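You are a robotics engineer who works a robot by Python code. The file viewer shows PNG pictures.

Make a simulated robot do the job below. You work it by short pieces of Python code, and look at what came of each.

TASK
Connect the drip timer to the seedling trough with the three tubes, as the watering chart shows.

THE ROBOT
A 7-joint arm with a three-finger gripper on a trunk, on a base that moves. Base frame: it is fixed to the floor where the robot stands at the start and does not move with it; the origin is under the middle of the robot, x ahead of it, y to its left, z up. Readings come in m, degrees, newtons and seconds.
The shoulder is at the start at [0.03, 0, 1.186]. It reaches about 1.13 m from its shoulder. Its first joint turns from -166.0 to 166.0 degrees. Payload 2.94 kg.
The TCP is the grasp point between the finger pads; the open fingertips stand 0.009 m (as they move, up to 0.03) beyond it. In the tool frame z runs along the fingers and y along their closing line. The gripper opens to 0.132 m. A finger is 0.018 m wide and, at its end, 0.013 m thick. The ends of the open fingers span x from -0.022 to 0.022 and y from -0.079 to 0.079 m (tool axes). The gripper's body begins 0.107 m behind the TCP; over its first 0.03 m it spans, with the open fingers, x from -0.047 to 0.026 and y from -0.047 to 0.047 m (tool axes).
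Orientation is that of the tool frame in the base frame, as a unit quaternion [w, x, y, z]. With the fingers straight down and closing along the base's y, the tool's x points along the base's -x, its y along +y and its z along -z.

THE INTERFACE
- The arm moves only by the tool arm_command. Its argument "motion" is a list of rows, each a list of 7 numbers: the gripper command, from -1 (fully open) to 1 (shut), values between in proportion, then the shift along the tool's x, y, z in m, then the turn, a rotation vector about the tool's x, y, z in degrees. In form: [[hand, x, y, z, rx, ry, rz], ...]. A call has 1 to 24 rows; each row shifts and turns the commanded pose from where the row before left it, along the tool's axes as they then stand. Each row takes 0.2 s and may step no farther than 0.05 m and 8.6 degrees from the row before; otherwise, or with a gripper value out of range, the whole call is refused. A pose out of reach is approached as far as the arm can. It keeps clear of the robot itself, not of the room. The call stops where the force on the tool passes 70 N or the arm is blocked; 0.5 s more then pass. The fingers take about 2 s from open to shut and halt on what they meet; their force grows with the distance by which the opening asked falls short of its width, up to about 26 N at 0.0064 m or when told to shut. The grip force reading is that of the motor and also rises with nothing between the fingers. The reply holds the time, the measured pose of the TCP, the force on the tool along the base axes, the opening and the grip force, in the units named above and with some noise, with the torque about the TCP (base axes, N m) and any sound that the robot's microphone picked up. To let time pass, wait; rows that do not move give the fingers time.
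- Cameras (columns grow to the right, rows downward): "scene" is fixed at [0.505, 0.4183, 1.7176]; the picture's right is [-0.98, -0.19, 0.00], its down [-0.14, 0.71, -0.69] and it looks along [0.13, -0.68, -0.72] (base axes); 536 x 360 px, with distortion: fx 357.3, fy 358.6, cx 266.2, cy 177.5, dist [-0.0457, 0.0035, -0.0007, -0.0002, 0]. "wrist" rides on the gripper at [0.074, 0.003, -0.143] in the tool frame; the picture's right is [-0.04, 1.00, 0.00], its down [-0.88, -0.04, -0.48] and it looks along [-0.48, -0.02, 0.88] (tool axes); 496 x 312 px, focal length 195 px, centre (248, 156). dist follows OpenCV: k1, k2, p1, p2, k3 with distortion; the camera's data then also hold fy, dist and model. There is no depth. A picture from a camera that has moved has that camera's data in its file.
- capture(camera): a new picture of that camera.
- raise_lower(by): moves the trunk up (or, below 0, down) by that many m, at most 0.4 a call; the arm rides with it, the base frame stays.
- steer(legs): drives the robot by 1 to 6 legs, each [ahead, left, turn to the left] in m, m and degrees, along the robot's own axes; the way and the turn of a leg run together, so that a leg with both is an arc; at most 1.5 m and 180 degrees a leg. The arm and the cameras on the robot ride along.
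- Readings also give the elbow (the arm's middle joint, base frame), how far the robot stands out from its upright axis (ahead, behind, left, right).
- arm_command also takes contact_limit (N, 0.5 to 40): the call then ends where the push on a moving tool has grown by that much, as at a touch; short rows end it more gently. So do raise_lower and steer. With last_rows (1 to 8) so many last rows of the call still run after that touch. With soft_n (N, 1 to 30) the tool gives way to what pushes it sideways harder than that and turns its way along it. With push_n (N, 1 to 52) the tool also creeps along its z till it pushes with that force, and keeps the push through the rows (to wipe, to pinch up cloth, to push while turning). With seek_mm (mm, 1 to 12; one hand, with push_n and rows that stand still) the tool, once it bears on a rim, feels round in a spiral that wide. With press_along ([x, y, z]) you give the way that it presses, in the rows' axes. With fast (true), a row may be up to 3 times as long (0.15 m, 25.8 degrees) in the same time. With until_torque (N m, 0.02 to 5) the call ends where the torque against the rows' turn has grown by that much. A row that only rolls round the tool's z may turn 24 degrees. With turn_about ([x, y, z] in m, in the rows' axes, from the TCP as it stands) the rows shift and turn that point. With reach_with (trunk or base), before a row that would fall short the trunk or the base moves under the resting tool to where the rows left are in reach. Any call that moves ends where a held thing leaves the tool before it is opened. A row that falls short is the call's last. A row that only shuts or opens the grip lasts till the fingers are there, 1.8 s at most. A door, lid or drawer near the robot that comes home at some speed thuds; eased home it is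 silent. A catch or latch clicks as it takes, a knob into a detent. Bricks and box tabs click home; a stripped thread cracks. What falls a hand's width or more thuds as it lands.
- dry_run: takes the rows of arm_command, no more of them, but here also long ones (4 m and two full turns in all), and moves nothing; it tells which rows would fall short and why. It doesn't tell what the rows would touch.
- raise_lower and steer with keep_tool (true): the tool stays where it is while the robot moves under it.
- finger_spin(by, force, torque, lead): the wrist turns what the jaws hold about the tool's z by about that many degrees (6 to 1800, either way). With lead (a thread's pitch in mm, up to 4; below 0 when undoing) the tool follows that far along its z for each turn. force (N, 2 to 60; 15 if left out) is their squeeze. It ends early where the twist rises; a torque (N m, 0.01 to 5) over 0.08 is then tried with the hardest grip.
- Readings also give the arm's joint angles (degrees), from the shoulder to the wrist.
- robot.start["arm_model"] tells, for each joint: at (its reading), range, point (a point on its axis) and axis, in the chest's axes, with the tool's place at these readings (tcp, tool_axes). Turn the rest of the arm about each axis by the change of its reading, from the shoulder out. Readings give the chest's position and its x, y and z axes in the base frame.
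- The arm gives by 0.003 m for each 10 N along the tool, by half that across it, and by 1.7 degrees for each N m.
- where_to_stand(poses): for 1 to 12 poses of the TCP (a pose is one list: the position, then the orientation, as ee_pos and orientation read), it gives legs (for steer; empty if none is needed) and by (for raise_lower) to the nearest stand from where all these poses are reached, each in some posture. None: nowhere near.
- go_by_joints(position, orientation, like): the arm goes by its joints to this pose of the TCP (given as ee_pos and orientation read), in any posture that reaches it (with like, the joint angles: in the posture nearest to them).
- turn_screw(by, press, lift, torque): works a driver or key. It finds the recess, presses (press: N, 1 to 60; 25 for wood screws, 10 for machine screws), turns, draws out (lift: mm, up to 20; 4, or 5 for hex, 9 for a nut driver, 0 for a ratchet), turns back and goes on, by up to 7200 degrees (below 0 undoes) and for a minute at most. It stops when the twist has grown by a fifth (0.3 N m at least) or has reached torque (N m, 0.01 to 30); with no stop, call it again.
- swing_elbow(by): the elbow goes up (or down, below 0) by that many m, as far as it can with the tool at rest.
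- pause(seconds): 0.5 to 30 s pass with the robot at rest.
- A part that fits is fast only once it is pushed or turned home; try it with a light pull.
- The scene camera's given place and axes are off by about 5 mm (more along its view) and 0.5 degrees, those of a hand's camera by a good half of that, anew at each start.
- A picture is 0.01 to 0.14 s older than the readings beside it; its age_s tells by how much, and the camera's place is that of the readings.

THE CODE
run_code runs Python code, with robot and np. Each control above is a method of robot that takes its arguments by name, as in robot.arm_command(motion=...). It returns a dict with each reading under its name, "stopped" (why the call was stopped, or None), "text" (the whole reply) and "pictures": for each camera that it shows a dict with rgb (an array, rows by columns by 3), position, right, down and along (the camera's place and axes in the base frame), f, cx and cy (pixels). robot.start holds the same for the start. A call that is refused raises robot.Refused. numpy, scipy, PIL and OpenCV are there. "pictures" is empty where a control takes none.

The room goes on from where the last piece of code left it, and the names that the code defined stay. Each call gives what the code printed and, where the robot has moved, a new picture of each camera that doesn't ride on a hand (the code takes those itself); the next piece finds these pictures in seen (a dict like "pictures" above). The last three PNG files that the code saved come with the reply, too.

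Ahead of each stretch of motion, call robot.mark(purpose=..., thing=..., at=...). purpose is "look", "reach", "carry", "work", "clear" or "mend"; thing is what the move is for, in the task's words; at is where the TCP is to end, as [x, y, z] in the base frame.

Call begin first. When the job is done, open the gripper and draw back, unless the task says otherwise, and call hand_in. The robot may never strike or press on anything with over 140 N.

Request:
begin()

```text
The code runs in /workdir/runs/start0.
clock: 0.0
ee_pos: [0.4826, 0.1427, 1.2999]
orientation: [-0.001, -0.001, 1.0, -0.001]
wrist_force: [-0.1, 0.4, 0.2]
wrist_torque: [0.0, 0.02, -0.01]
opening: 0.132
grip_force: 0.1
joint angles: [-17.5, -4.1, 12.4, 94.9, 0.0, 76.7, 17.5]
elbow: [0.0852, 0.0154, 1.6255]
trunk travel left (down, up): [-0.25, 0.29]
robot x, y, heading: [-0.0025, -0.0021, -0.1]
stands out: [0.533, 0.27, 0.277, 0.27]
chest position: [0.0031, 0.003, 1.1852]
chest axes: [[1.0, 0.0, -0.0031], [0.0, 1.0, -0.0017], [0.0031, 0.0017, 1.0]]
at 0 s; pictures: scene
```

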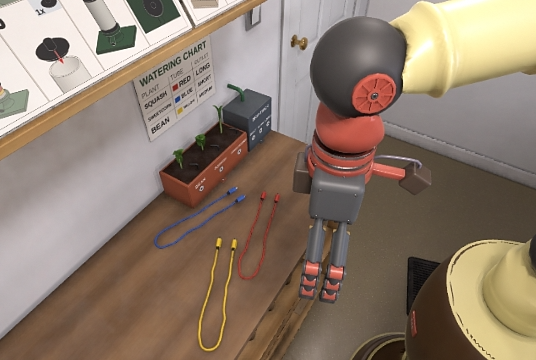

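```python
import numpy as np, cv2
from PIL import Image
print(robot.start.keys())
for k,v in robot.start.items():
    if k not in('pictures','text'): print(k,v)
r=robot.capture(camera='scene'); s=r['pictures']['scene']
print({k:v for k,v in s.items() if k!='rgb'})
Image.fromarray(s['rgb']).resize((1608,1080),Image.LANCZOS).save('s.png')
r=robot.capture(camera='wrist'); w=r['pictures']['wrist']
print({k:v for k,v in w.items() if k!='rgb'})
Image.fromarray(w['rgb']).resize((1488,936),Image.LANCZOS).save('w.png')
```

```text
dict_keys(['stopped', 'text', 'clock', 'ee_pos', 'orientation', 'wrist_force', 'wrist_torque', 'opening', 'grip_force', 'joint angles', 'elbow', 'trunk travel left (down, up)', 'robot x, y, heading', 'stands out', 'chest position', 'chest axes', 'pictures', 'arm_model'])
stopped None
clock 0.0
ee_pos [0.4826, 0.1427, 1.2999]
orientation [-0.001, -0.001, 1.0, -0.001]
wrist_force [-0.1, 0.4, 0.2]
wrist_torque [0.0, 0.02, -0.01]
opening 0.132
grip_force 0.1
joint angles [-17.5, -4.1, 12.4, 94.9, 0.0, 76.7, 17.5]
elbow [0.0852, 0.0154, 1.6255]
trunk travel left (down, up) [-0.25, 0.29]
robot x, y, heading [-0.0025, -0.0021, -0.1]
stands out [0.533, 0.27, 0.277, 0.27]
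chest position [0.0031, 0.003, 1.1852]
chest axes [[1.0, 0.0, -0.0031], [0.0, 1.0, -0.0017], [0.0031, 0.0017, 1.0]]
arm_model {'at': [-17.51, -4.12, 12.39, 94.87, 0.0, 76.74, 17.5], 'range': [[-164.0, 164.0], [-84.0, 118.0], [-26.0, 95.0], [2.0, 147.0], [-164.0, 164.0], [-115.0, 115.0], [-172.0, 172.0]], 'point': [[0.0269, -0.0018, -0.1768], [0.0263, -0.0021, 0.0012], [0.0103, -0.0073, 0.2241], [0.0795, 0.0144, 0.4397], [0.2112, 0.0559, 0.4506], [0.4721, 0.1382, 0.3878], [0.4724, 0.1384, 0.3178]], 'axis': [[0.0031, 0.0017, -1.0], [-0.3008, 0.9537, 0.0007], [-0.3008, 0.9537, 0.0007], [-0.3008, 0.9537, 0.0007], [0.9294, 0.2933, -0.2239], [-0.3008, 0.9537, 0.0008], [0.0051, 0.0024, -1.0]], 'slides': [False, False, False, False, False, False, False], 'tcp': [0.4734, 0.1389, 0.1198], 'tool_axes': [[-1.0, 0.0, -0.0051], [-0.0001, 1.0, 0.0024], [0.0051, 0.0024, -1.0]]}
{'position': array([0.505 , 0.4183, 1.7176]), 'right': array([-0.9814, -0.1921,  0.    ]), 'down': array([-0.1385,  0.7074, -0.6931]), 'along': array([ 0.1332, -0.6802, -0.7209]), 'f': 357.3, 'cx': 266.2, 'cy': 177.5, 'fy': 358.6, 'dist': array([-0.0457,  0.0035, -0.0007, -0.0002,  0.    ]), 'model': 'radial', 'age_s': 0.044}
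{'position': array([0.4068, 0.1474, 1.4454]), 'right': array([ 4.430e-02,  9.991e-01, -2.000e-04]), 'down': array([ 0.8788, -0.0389,  0.4756]), 'along': array([ 0.4751, -0.0213, -0.8797]), 'f': 195.4, 'cx': 248.0, 'cy': 156.0, 'age_s': 0.038}
at 0 s; pictures: s.png, w.png
```

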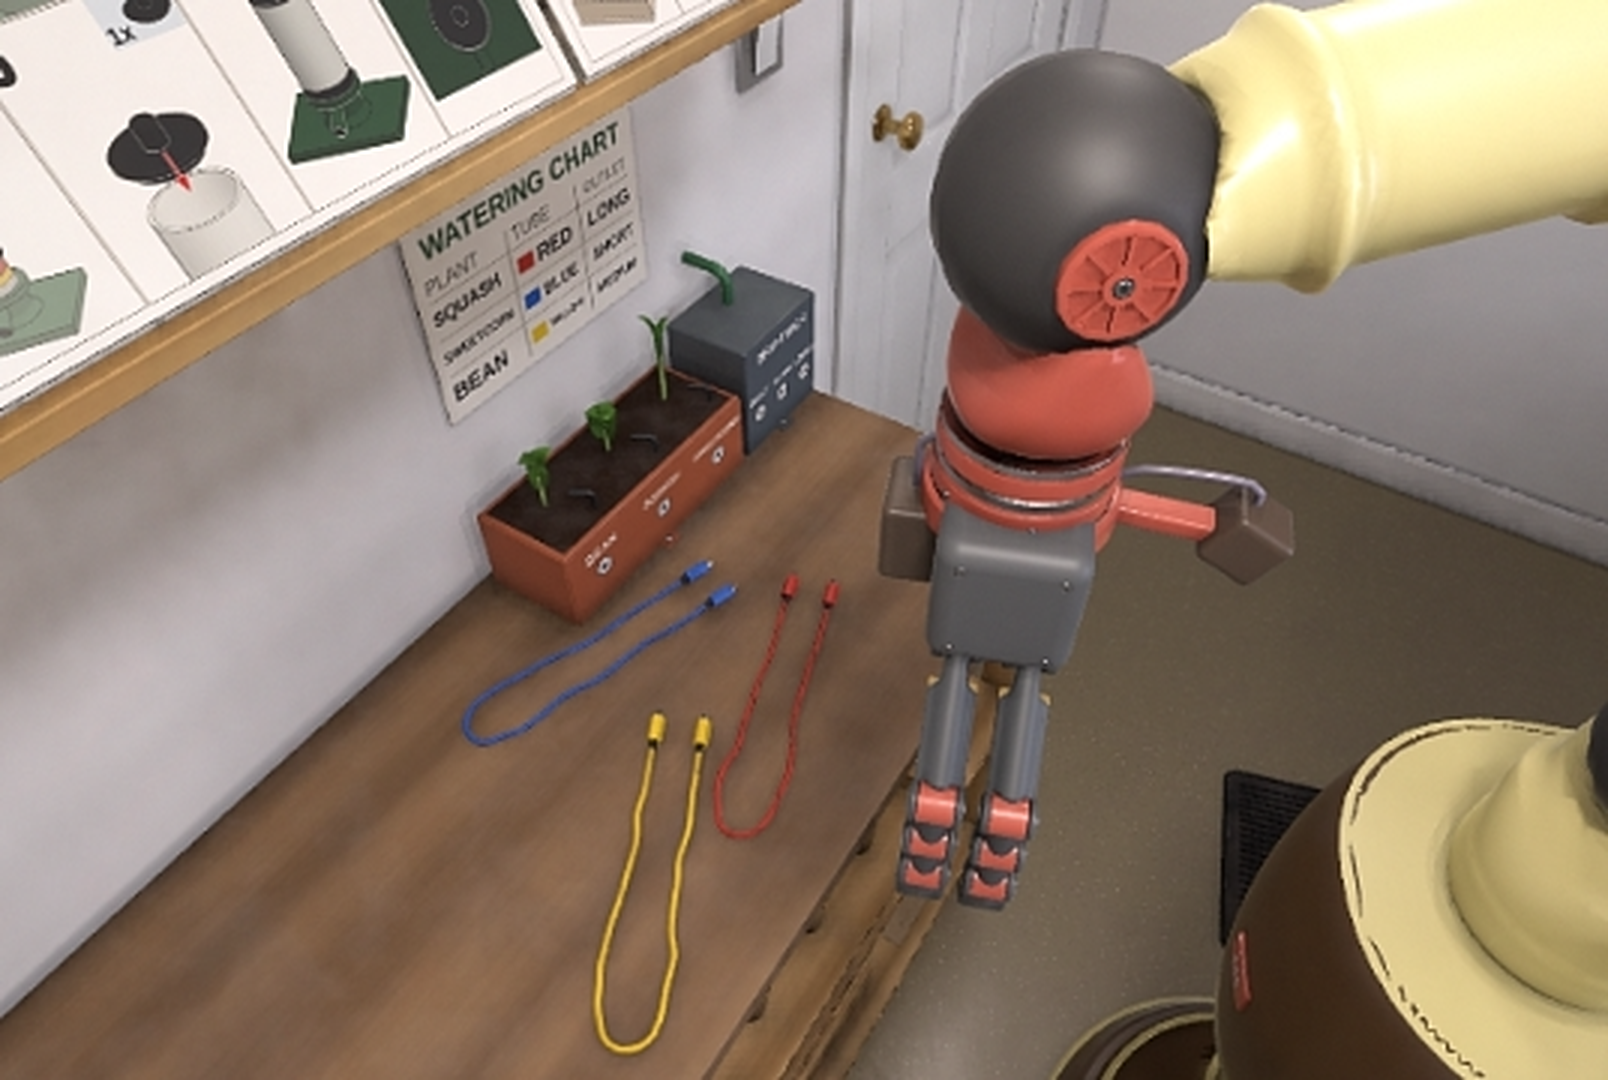

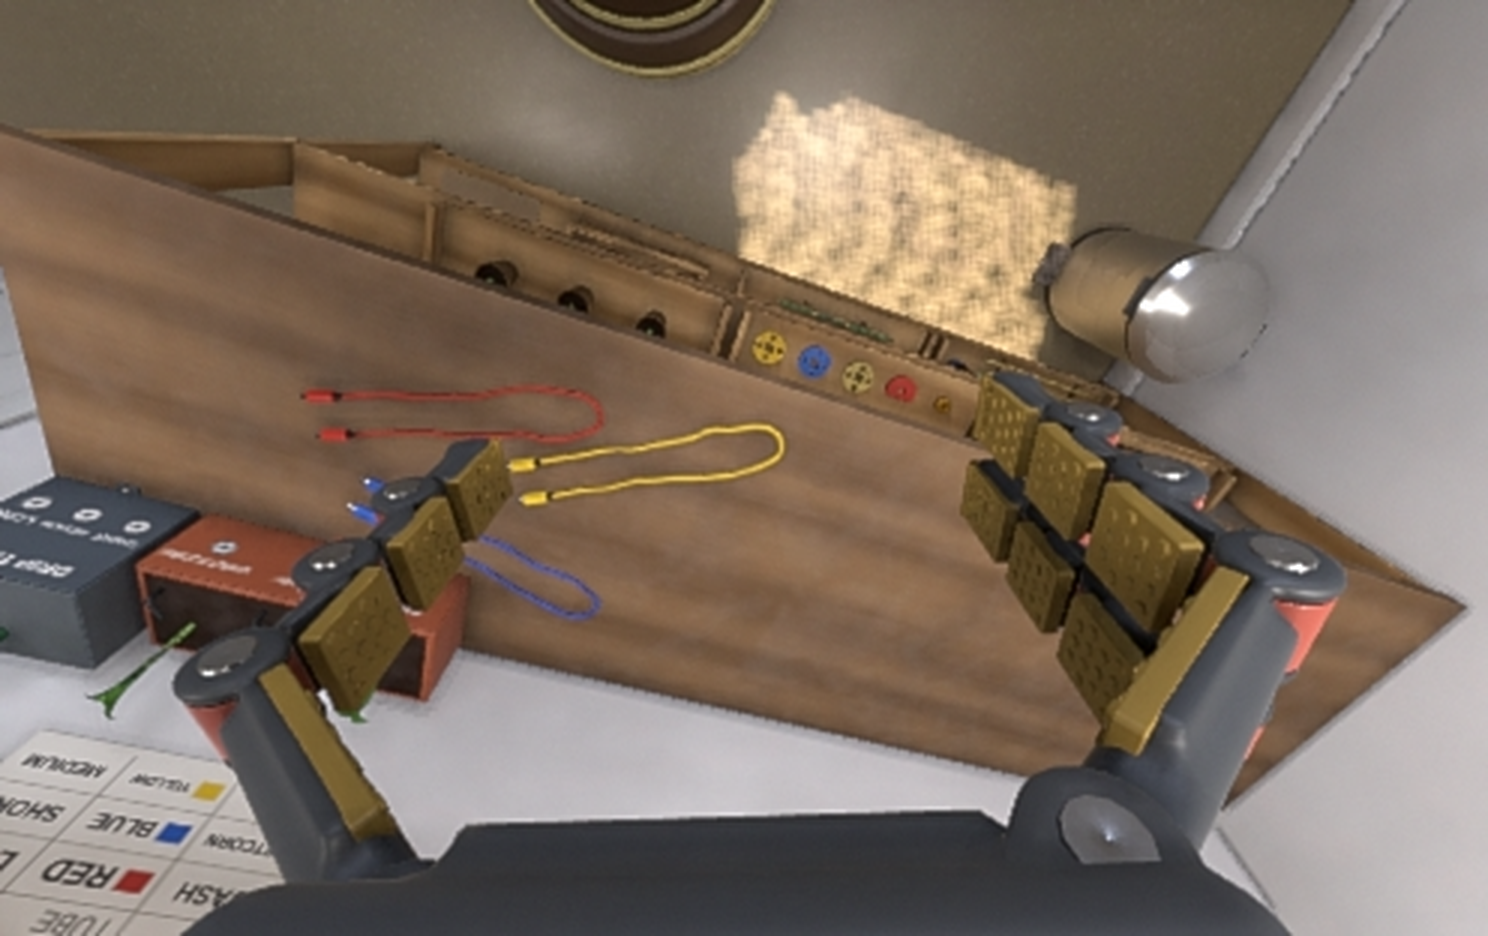

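```python
def cap(cam,n=6):
    ims=[]
    for i in range(n):
        p=robot.capture(camera=cam)['pictures'][cam]; ims.append(p['rgb'].astype(float))
    p=dict(p); p['rgb']=np.clip(np.mean(ims,0),0,255).astype(np.uint8); return p
def crop(p,x0,y0,x1,y1,k,name,grid=True):
    im=Image.fromarray(p['rgb'][y0:y1,x0:x1]).resize(((x1-x0)*k,(y1-y0)*k),Image.BICUBIC)
    a=np.array(im).copy()
    if grid:
        st=10 if (x1-x0)<=200 else 20
        for x in range((x0//st+1)*st,x1,st):
            X=int((x-x0+.5)*k); cv2.line(a,(X,0),(X,8),(255,255,0),1); cv2.putText(a,str(x),(X-12,20),0,.4,(255,255,0),1)
        for y in range((y0//st+1)*st,y1,st):
            Y=int((y-y0+.5)*k); cv2.line(a,(0,Y),(8,Y),(255,255,0),1); cv2.putText(a,str(y),(10,Y+4),0,.4,(255,255,0),1)
    Image.fromarray(a).save(name)
S0=cap('scene');W0=cap('wrist')
crop(S0,150,75,290,215,9,'a.png')
crop(S0,190,175,300,265,11,'b.png')
crop(W0,0,110,200,250,7,'c.png')
```

```text
at 0 s; pictures: a.png, b.png, c.png
```

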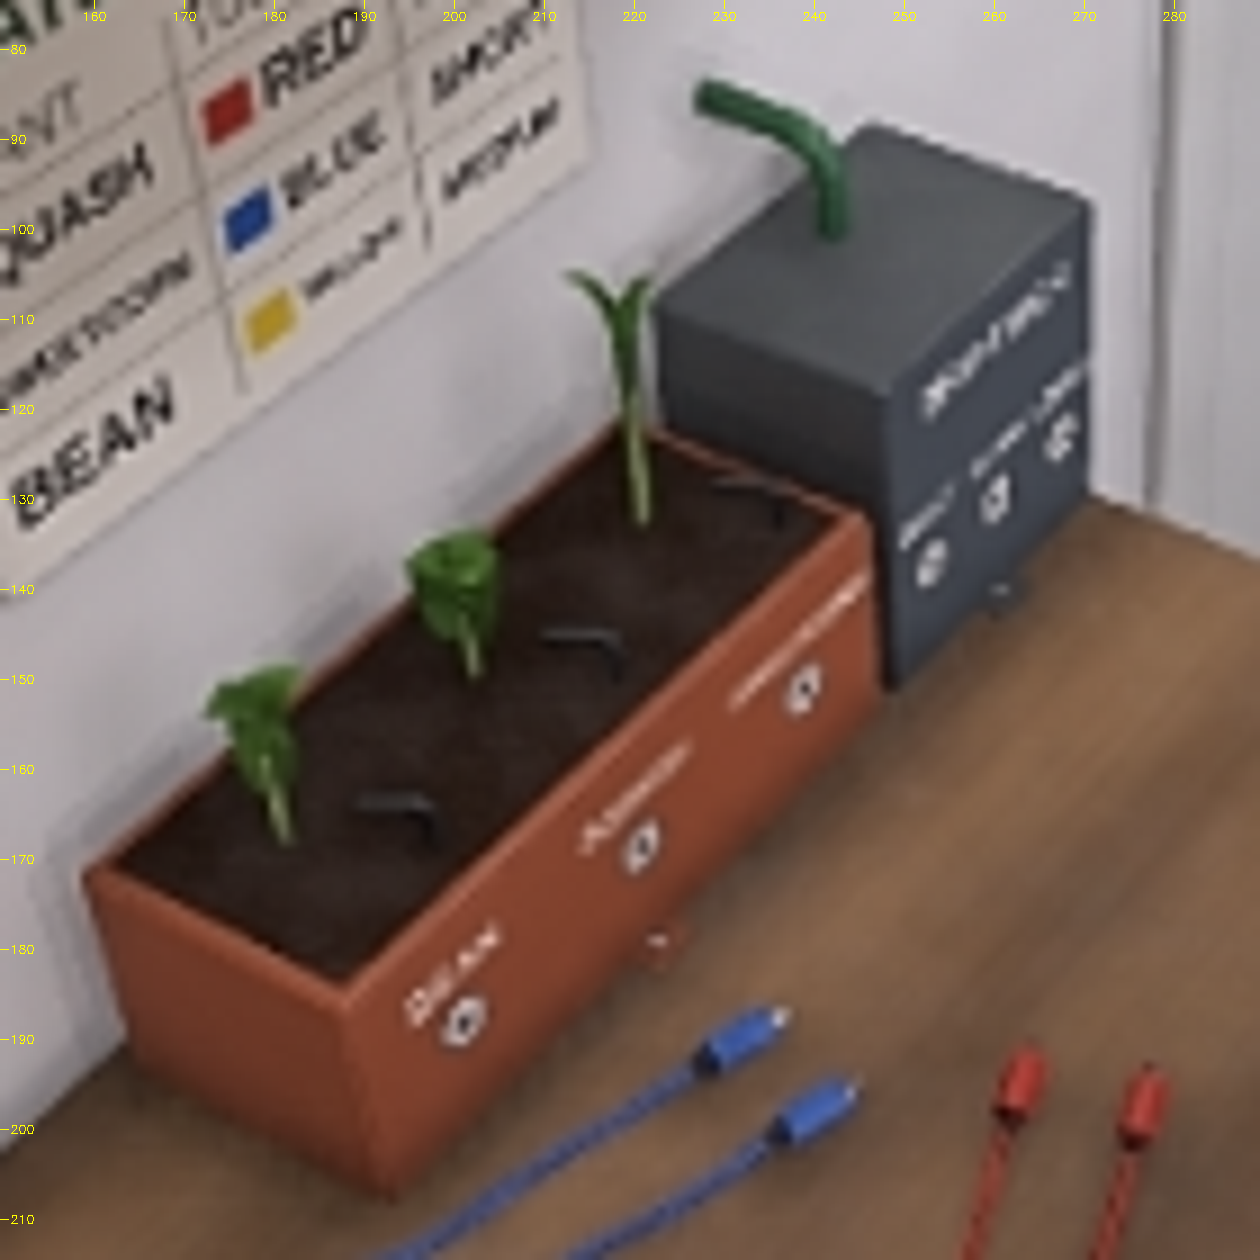

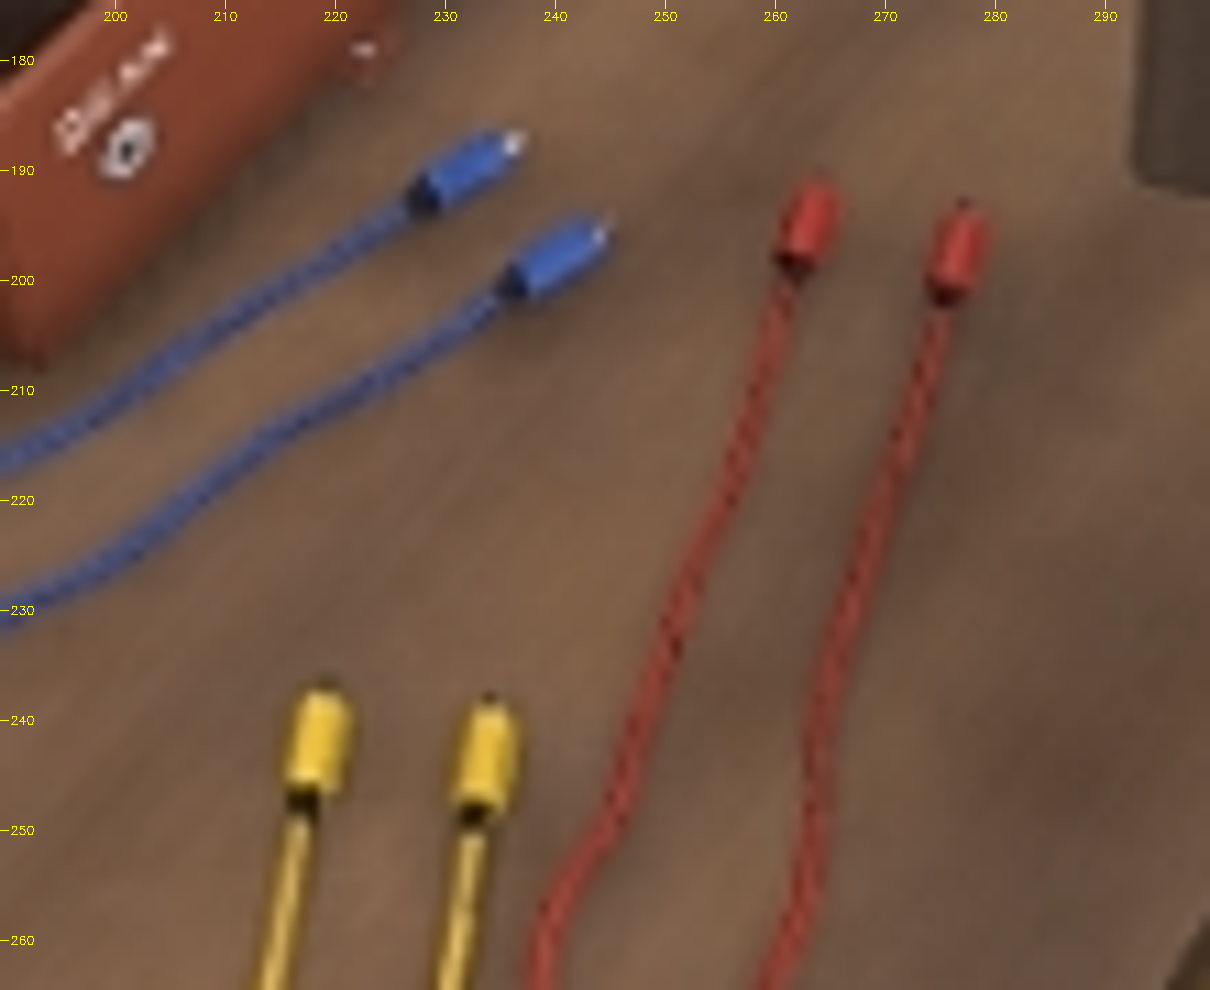

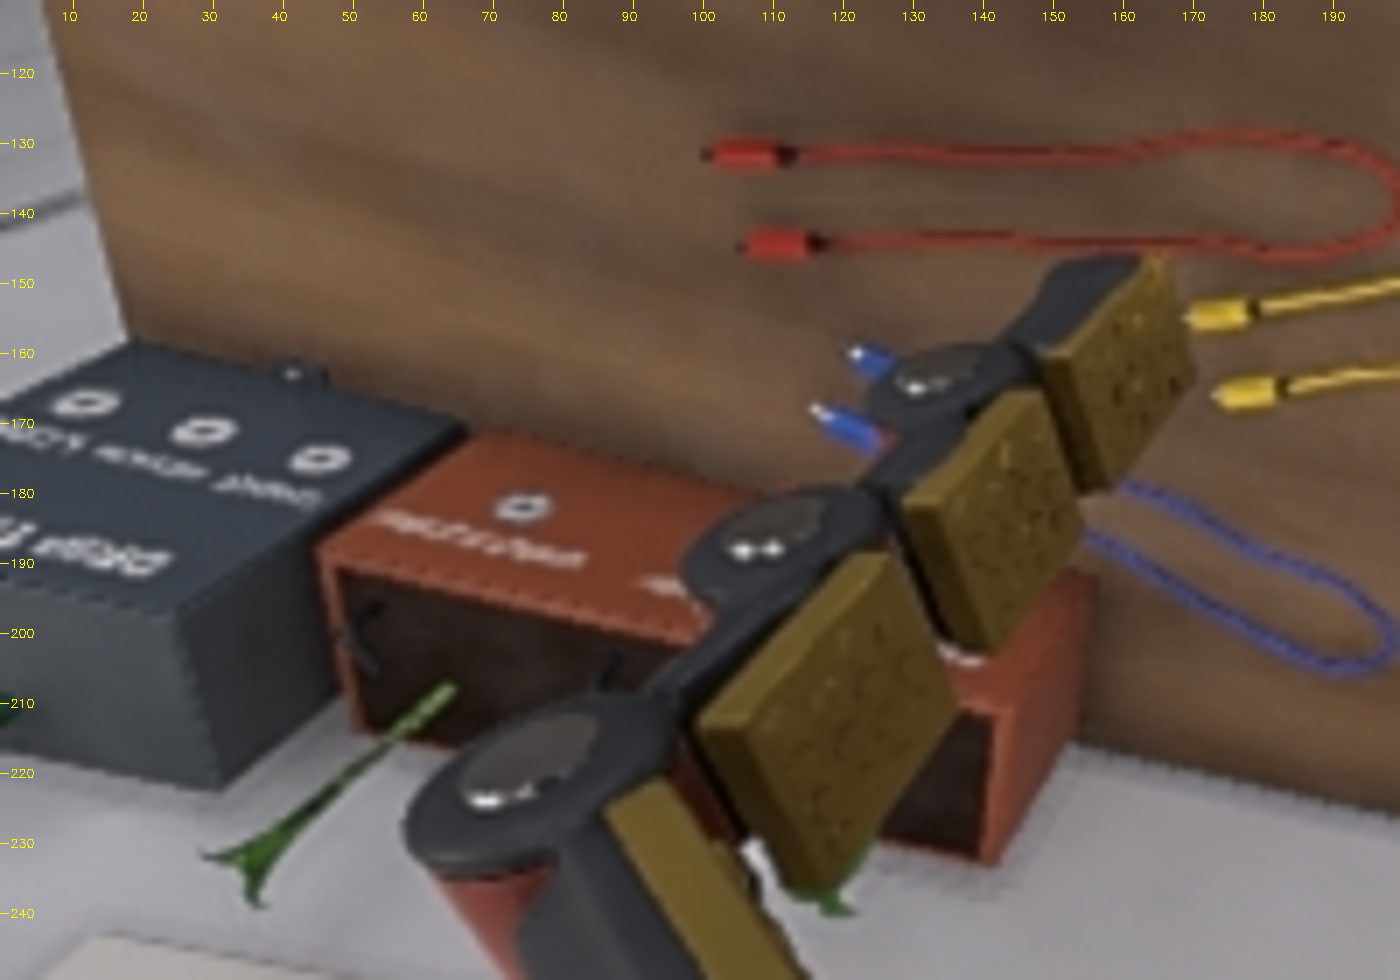

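```python
from scipy.spatial.transform import Rotation as Rot
np.set_printoptions(precision=4,suppress=True)
def ray(p,u,v):
    if 'dist' in p:
        K=np.array([[p['f'],0,p['cx']],[0,p.get('fy',p['f']),p['cy']],[0,0,1]])
        x,y=cv2.undistortPoints(np.array([[[u,v]]],float),K,np.array(p['dist']))[0,0]
    else: x,y=(u-p['cx'])/p['f'],(v-p['cy'])/p['f']
    d=p['right']*x+p['down']*y+p['along']; return np.array(p['position']),d/np.linalg.norm(d)
def proj(p,X):
    d=np.array(X)-p['position']; c=np.array([d@p['right'],d@p['down'],d@p['along']])
    if 'dist' in p:
        K=np.array([[p['f'],0,p['cx']],[0,p.get('fy',p['f']),p['cy']],[0,0,1]])
        return cv2.projectPoints(c[None],np.zeros(3),np.zeros(3),K,np.array(p['dist']))[0][0,0]
    return np.array([p['cx']+p['f']*c[0]/c[2],p['cy']+p['f']*c[1]/c[2]])
def tri(*obs):
    A=np.zeros((3,3));b=np.zeros(3);rs=[]
    for p,u,v in obs:
        o,d=ray(p,u,v);M=np.eye(3)-np.outer(d,d);A+=M;b+=M@o;rs.append((o,M))
    X=np.linalg.solve(A,b); return X,[round(float(np.linalg.norm(M@(X-o))),4) for o,M in rs]
def onz(p,u,v,z):
    o,d=ray(p,u,v); return o+d*(z-o[2])/d[2]
pts={'red1':((263.3,195),(111,144.4)),'red2':((276.6,197.3),(106,131.5)),'y1':((218.5,242),(177.5,165.7)),'y2':((233.7,243.5),(173.5,154.6)),
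'b1tip':((236.2,187.5),(116,168)),'b2tip':((244,196),(122,160)),
'short':((253,137),(45.2,175)),'medium':((260.2,130),(28.5,171)),'long':((267.3,123.2),(11.8,167.1)),'corn':((238.8,151),(74.2,181.9)),
'trough_top_far':((245.5,131.5),(45,188)),'trough_top_near':((187.5,185),(143,210.5)),'trough_bot_near':((193,207.5),(156,191.5)),'timer_top':((248,118),(24.5,197)),'timer_bot':((248.8,151.3),(66.5,170.7)),'timer_botfar':((270.3,129.5),(18,158.3))}
for k,(a,b) in pts.items(): print(k,*tri((S0,*a),(W0,*b)))
```

```text
red1 [ 0.6575 -0.3124  0.8633] [0.0012, 0.0012]
red2 [ 0.6155 -0.318   0.8549] [0.0011, 0.0011]
y1 [ 0.7458 -0.1112  0.868 ] [0.0002, 0.0002]
y2 [ 0.7029 -0.1158  0.8664] [0.0004, 0.0004]
b1tip [ 0.7524 -0.3352  0.8549] [0.002, 0.002]
b2tip [ 0.7165 -0.2961  0.8641] [0.0014, 0.0014]
short [ 0.7383 -0.5343  0.9077] [0.0023, 0.0023]
medium [ 0.7214 -0.5805  0.9064] [0.0032, 0.0032]
long [ 0.7026 -0.6201  0.9101] [0.0034, 0.0034]
corn [ 0.7698 -0.4526  0.9075] [0.0019, 0.0019]
trough_top_far [ 0.7551 -0.4985  0.9574] [0.0018, 0.0018]
trough_top_near [ 0.8645 -0.2269  0.955 ] [0.0006, 0.0006]
trough_bot_near [ 0.8607 -0.2216  0.8594] [0.0005, 0.0005]
timer_top [ 0.7454 -0.5028  1.0112] [0.0015, 0.0015]
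timer_bot [ 0.7467 -0.4978  0.8708] [0.0022, 0.0022]
timer_botfar [ 0.6957 -0.6456  0.8624] [0.0038, 0.0038]
at 0 s; pictures: none, as the robot has not moved
```

```python
ZT=0.855
print('wall base',[onz(S0,*uv,ZT) for uv in [(0,340),(80,265),(160,193)]])
print('wall base w',[onz(W0,*uv,ZT) for uv in [(155,216),(335,258)]])
print('front edge w',[onz(W0,*uv,ZT) for uv in [(0,43),(150,90),(320,143),(488,201)]])
print('front edge s',[onz(S0,*uv,ZT) for uv in [(235,358),(300,255)]])
print('end edge',[onz(W0,*uv,ZT) for uv in [(18,158),(5,100)]],[onz(S0,*uv,ZT) for uv in [(271,130),(305,143)]])
for nm,uvs in {'red2':[(99.8,131.5),(101.5,131.5),(110.7,131.5),(113.5,131.7)],'y1':[(172.5,166),(174,166),(181.7,165.6),(183.7,165.3)]}.items():
    P=[onz(W0,*uv,ZT+.007) for uv in uvs];print(nm,P,[np.linalg.norm(P[i+1]-P[i]) for i in range(3)])
print('dia',np.linalg.norm(onz(S0,215.7,242,ZT+.007)-onz(S0,221.5,242.6,ZT+.007)))
for nm,uvs in {'b1':[(236.7,187.3),(234.8,188.4),(229,191.8),(227,193.3)],'b2':[(244.7,195.5),(243.3,196.3),(237.3,199.8),(235.3,201.3)],'r1':[(263.9,192.3),(262.2,197.6)],'r2':[(277.2,194.6),(275.8,200)],'y1':[(219.1,238.7),(217.6,245.3)],'y2':[(234.1,240),(232.9,246.8)]}.items():
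    P=[onz(S0,*uv,ZT+.007) for uv in uvs];d=P[0]-P[-1];print(nm,P,[np.linalg.norm(P[i+1]-P[i]) for i in range(len(P)-1)],np.degrees(np.arctan2(d[1],d[0])))
def onplane(p,u,v,P0,n):
    o,d=ray(p,u,v); return o+d*((P0-o)@n)/(d@n)
fw=np.array([np.cos(np.radians(-21.5)),np.sin(np.radians(-21.5)),0]); 
Pw=onz(S0,80,265,ZT)
for dep in (0,.1,.2,.3,.35):
    print(dep,[onplane(S0,*uv,Pw-fw*dep,fw) for uv in [(0,160),(266,2)]])
Pf=np.array([0.7698,-0.4526,0.9075])
for k,uv in {'bean':(201,188.2),'squash':(220.8,168.6),'corn':(238.8,151),'short':(253,137),'med':(260.2,130),'long':(267.3,123.2)}.items(): print(k,onplane(S0,*uv,Pf,fw))
print('wall dist',(Pw-Pf)@fw)
crop(S0,280,130,440,320,6,'a.png');crop(W0,310,110,460,290,6,'b.png')
```

```text
wall base [array([1.1855, 0.2542, 0.855 ]), array([1.1023, 0.0289, 0.855 ]), array([ 0.9875, -0.2618,  0.855 ])]
wall base w [array([ 0.9894, -0.2621,  0.855 ]), array([1.2983, 0.5244, 0.855 ])]
front edge w [array([ 0.3611, -0.5005,  0.855 ]), array([ 0.4954, -0.1416,  0.855 ]), array([0.6873, 0.3738, 0.855 ]), array([0.9677, 1.0646, 0.855 ])]
front edge s [array([0.6249, 0.1755, 0.855 ]), array([ 0.515 , -0.1214,  0.855 ])]
end edge [array([ 0.6984, -0.6611,  0.855 ]), array([ 0.5045, -0.5807,  0.855 ])] [array([ 0.6947, -0.6466,  0.855 ]), array([ 0.5576, -0.596 ,  0.855 ])]
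red2 [array([ 0.6126, -0.3335,  0.862 ]), array([ 0.6128, -0.3281,  0.862 ]), array([ 0.6141, -0.2989,  0.862 ]), array([ 0.6152, -0.2902,  0.862 ])] [np.float64(0.005405630644743479), np.float64(0.029253653629852213), np.float64(0.008707706896054577)]
y1 [array([ 0.7499, -0.1318,  0.862 ]), array([ 0.7501, -0.1266,  0.862 ]), array([ 0.7497, -0.0994,  0.862 ]), array([ 0.7488, -0.0922,  0.862 ])] [np.float64(0.005237177268452728), np.float64(0.0271962693865105), np.float64(0.007269261933638113)]
dia 0.01676794157833621
b1 [array([ 0.7484, -0.3276,  0.862 ]), array([ 0.7532, -0.3218,  0.862 ]), array([ 0.7678, -0.304 ,  0.862 ]), array([ 0.7724, -0.2966,  0.862 ])] [np.float64(0.007570237110430343), np.float64(0.022954443207424104), np.float64(0.008702104851646679)] -127.74872875372223
b2 [array([ 0.7148, -0.2985,  0.862 ]), array([ 0.7184, -0.2944,  0.862 ]), array([ 0.7335, -0.2767,  0.862 ]), array([ 0.7381, -0.2696,  0.862 ])] [np.float64(0.005438151538427129), np.float64(0.023231550436454265), np.float64(0.008508323337002691)] -128.8067475484058
r1 [array([ 0.6577, -0.3234,  0.862 ]), array([ 0.6586, -0.3006,  0.862 ])] [np.float64(0.022833667005646197)] -92.2412031107346
r2 [array([ 0.6144, -0.322 ,  0.862 ]), array([ 0.6148, -0.2991,  0.862 ])] [np.float64(0.0228928397081091)] -91.18175797150802
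y1 [array([ 0.7488, -0.1257,  0.862 ]), array([ 0.7467, -0.1036,  0.862 ])] [np.float64(0.022266605916275477)] -84.71070026439118
y2 [array([ 0.7055, -0.1298,  0.862 ]), array([ 0.7031, -0.1072,  0.862 ])] [np.float64(0.022757743664568286)] -83.92757278570087
0 [array([1.1048, 0.0352, 1.255 ]), array([ 0.7547, -0.8535,  1.2504])]
0.1 [array([1.0189, 0.0901, 1.3212]), array([ 0.7189, -0.6714,  1.3173])]
0.2 [array([0.933 , 0.1449, 1.3875]), array([ 0.6832, -0.4893,  1.3842])]
0.3 [array([0.8471, 0.1998, 1.4537]), array([ 0.6474, -0.3072,  1.4511])]
0.35 [array([0.8042, 0.2272, 1.4868]), array([ 0.6296, -0.2162,  1.4845])]
bean [ 0.8433 -0.2661  0.9041]
squash [ 0.8067 -0.3589  0.9054]
corn [ 0.7701 -0.4518  0.9058]
short [ 0.7386 -0.5319  0.9068]
med [ 0.7216 -0.575   0.9069]
long [ 0.7041 -0.6195  0.9065]
wall dist 0.13286374100200815
at 0 s; pictures: a.png, b.png
```

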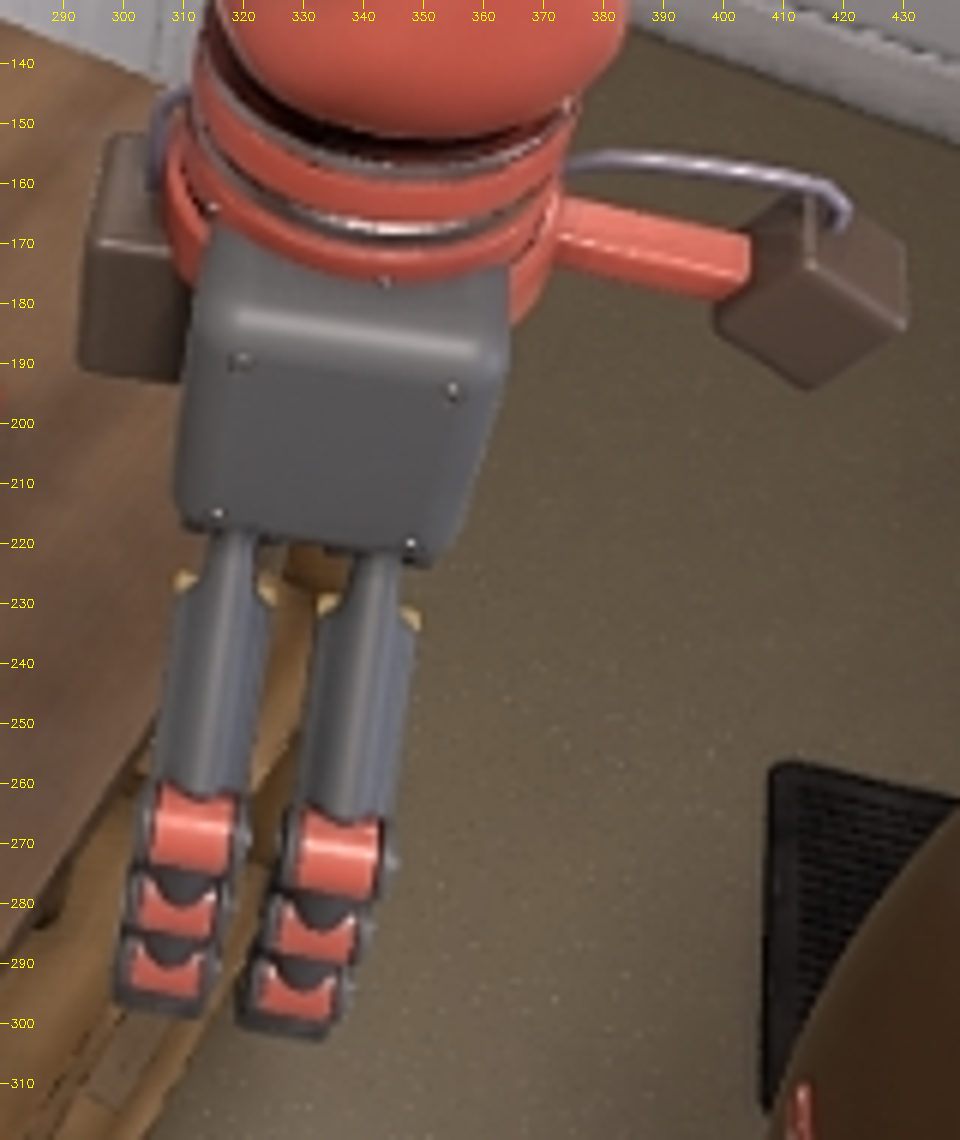

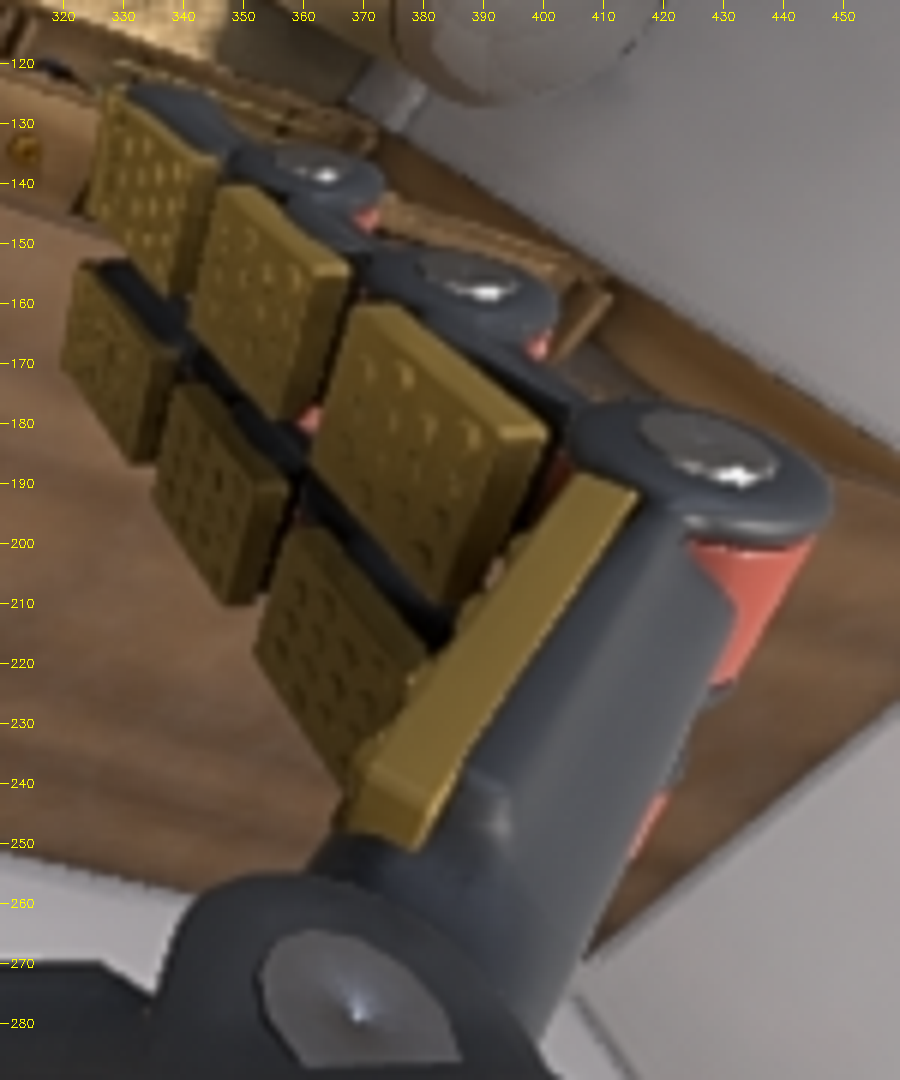

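```python
YB=np.radians(-21.3); U=np.array([np.cos(YB),np.sin(YB),0]); V=np.array([-np.sin(YB),np.cos(YB),0]); Z=np.array([0,0,1.])
def B(u,v,z): return U*u+V*v+Z*z
def toB(X): return np.array([X@U,X@V,X[2]])
def Rq(q): return Rot.from_quat([q[1],q[2],q[3],q[0]])
def qR(R): x,y,z,w=R.as_quat(); return [w,x,y,z]
def Rtool(yaw,tilt):
    # yaw: direction (deg, base) of the plug's nose (= tool -x); tilt: fingers lean toward the nose
    f=np.array([np.cos(np.radians(yaw)),np.sin(np.radians(yaw)),0]);t=np.radians(tilt)
    z=-Z*np.cos(t)+f*np.sin(t); x=-f*np.cos(t)-Z*np.sin(t); return Rot.from_matrix(np.c_[x,np.cross(z,x),z])
print('mat',[toB(onz(S0,*uv,0)) for uv in [(408,257),(408,315),(438,263)]])
print('blue loop',[toB(onz(S0,*uv,ZT)) for uv in [(155,242),(162,248),(170,225)]])
print('red loop',toB(onz(S0,247,278,ZT)),'yel',toB(onz(S0,208,350,ZT)))
print('corn top',toB(tri((S0,219,108),(W0,36,232))[0]),'stem',toB(tri((S0,221,132.5),(W0,64,208))[0]))
poses=[list(B(.85,v,.93))+qR(Rtool(-21.3,6)) for v in(.058,-.322)]+[[.726,-.2855,.885]+qR(Rtool(-128,6)),[.6145,-.311,.885]+qR(Rtool(-91,6)),[.704,-.118,.885]+qR(Rtool(-84,6))]
print(robot.where_to_stand(poses=[[float(a) for a in p] for p in poses])['text'])
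print(B(.13,-.11,0))
```

```text
mat [array([ 0.2129, -0.7277,  0.    ]), array([ 0.1116, -0.4046,  0.    ]), array([ 0.0595, -0.7782,  0.    ])]
blue loop [array([0.8951, 0.2598, 0.855 ]), array([0.864 , 0.2637, 0.855 ]), array([0.9001, 0.1917, 0.855 ])]
red loop [0.6087 0.2105 0.855 ] yel [0.5812 0.4099 0.855 ]
corn top [ 0.9409 -0.1331  1.0643] stem [ 0.9459 -0.1358  0.9644]
legs: [[0.15, -0.075, 0.0]]
by: 0.0
[ 0.0812 -0.1497  0.    ]
at 0 s; pictures: scene
```

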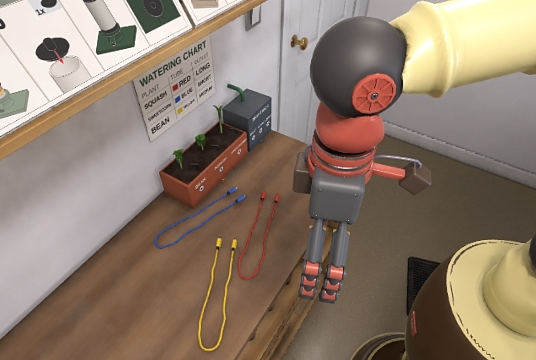

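```python
from scipy.spatial.transform import Slerp
ST={'r':robot.start}
def upd(r,show=True):
    ST['r']=r
    if show:
        print('stopped',r['stopped'],'| t',r['clock'],'B',toB(np.array(r['ee_pos'])),'F(B)',toB(np.array(r['wrist_force'])),'T',r['wrist_torque'],'open',r['opening'],'gf',r['grip_force'],'q',r['joint angles'],'elbow',toB(np.array(r['elbow'])))
    return r
def cur(): r=ST['r']; return np.array(r['ee_pos'],float),Rq(r['orientation'])
def G(w): return float(np.clip(1-2*w/.132,-1,1))
def rows_from(poses,p0,R0,g):
    rows=[]
    for i,(p,R) in enumerate(poses):
        gi=g[i] if hasattr(g,'__len__') else g
        rows.append([float(gi)]+[float(a) for a in R0.inv().apply(p-p0)]+[float(a) for a in np.degrees((R0.inv()*R).as_rotvec())]); p0,R0=p,R
    return rows
def bez(P,t):
    P=[np.array(p,float) for p in P]
    while len(P)>1: P=[P[i]*(1-t)+P[i+1]*t for i in range(len(P)-1)]
    return P[0]
def plan(p1,R1,ctrl=(),step=.04,ang=7.5,rspan=(0,1),start=None,nmin=2):
    p0,R0=start or cur(); sl=Slerp([0,1],Rot.concatenate([R0,R1]))
    for n in range(nmin,200):
        s=np.arange(1,n+1)/n; t=.55*s+.45*(3*s**2-2*s**3)
        ps=[(bez([p0,*ctrl,p1],a),sl(float(np.clip((a-rspan[0])/(rspan[1]-rspan[0]),0,1)))) for a in t]
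        rw=np.array(rows_from(ps,p0,R0,0))
        if np.linalg.norm(rw[:,1:4],axis=1).max()<=step and np.linalg.norm(rw[:,4:],axis=1).max()<=ang: return ps,p0,R0
def move(p1,R1,g,dry=False,kw={},**k):
    ps,p0,R0=plan(p1,R1,**k); rows=rows_from(ps,p0,R0,g)
    if dry: print(len(rows),robot.dry_run(motion=rows[:24])['text']); return
    for i in range(0,len(rows),24):
        r=upd(robot.arm_command(motion=rows[i:i+24],**kw))
        if r['stopped']: break
    return r
def mark(p,t,at): robot.mark(purpose=p,thing=t,at=[float(a) for a in at])
mark('reach','blue tube',np.array(robot.start['ee_pos'])+[.135,-.085,0])
r=upd(robot.steer(legs=[[.135,-.085,0]])); print(r['text'])
b2=np.array([.726,-.2855,.862]); Rg=Rtool(-128.5,6)
pre=b2-Rg.apply([0,0,.105])+Rg.apply([.008,0,0])
move(pre,Rg,G(.032),ctrl=[B(.57,.10,1.04)],dry=True)
```

```text
stopped None | t 2.3 B [0.5531 0.279  1.3009] F(B) [-0.1248  0.5953  0.6   ] T [-0.02, 0.0, -0.03] open 0.132 gf 0.0 q [-17.6, -4.1, 12.4, 94.8, 0.0, 76.8, 17.6] elbow [0.2295 0.0164 1.6221]
clock: 2.3
ee_pos: [0.6167, 0.059, 1.3009]
orientation: [-0.001, -0.002, 1.0, -0.001]
wrist_force: [0.1, 0.6, 0.6]
wrist_torque: [-0.02, 0.0, -0.03]
opening: 0.132
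grip_force: 0.0
joint angles: [-17.6, -4.1, 12.4, 94.8, 0.0, 76.8, 17.6]
elbow: [0.2198, -0.0681, 1.6221]
trunk travel left (down, up): [-0.25, 0.29]
robot x, y, heading: [0.1359, -0.0887, 0.3]
stands out: [0.533, 0.285, 0.277, 0.27]
chest position: [0.1396, -0.0835, 1.1854]
chest axes: [[1.0, 0.0017, -0.0032], [-0.0017, 1.0, -0.0016], [0.0032, 0.0016, 1.0]]
22 every row is in reach
at 2 s; pictures: scene
```

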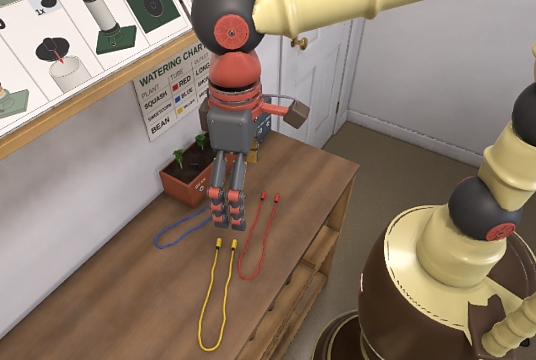

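```python
W1=cap('wrist');S1=cap('scene');RS1=ST['r']
mark('reach','blue tube',pre)
r=move(pre,Rg,G(.032),ctrl=[B(.57,.10,1.04)])
W2=cap('wrist');S2=cap('scene');RS2=ST['r']
crop(W1,0,0,496,312,3,'a.png');crop(W2,0,0,496,312,3,'b.png');crop(S2,150,60,330,240,6,'c.png')
```

```text
stopped None | t 7.8 B [0.7846 0.0143 0.9669] F(B) [ 0.0568  0.1295 -0.3   ] T [0.01, 0.0, -0.02] open 0.0315 gf 0.1 q [15.8, 22.9, 27.5, 85.0, -7.5, 46.8, 118.0] elbow [0.4704 0.008  1.5015]
at 8 s; pictures: scene, a.png, b.png, c.png
```

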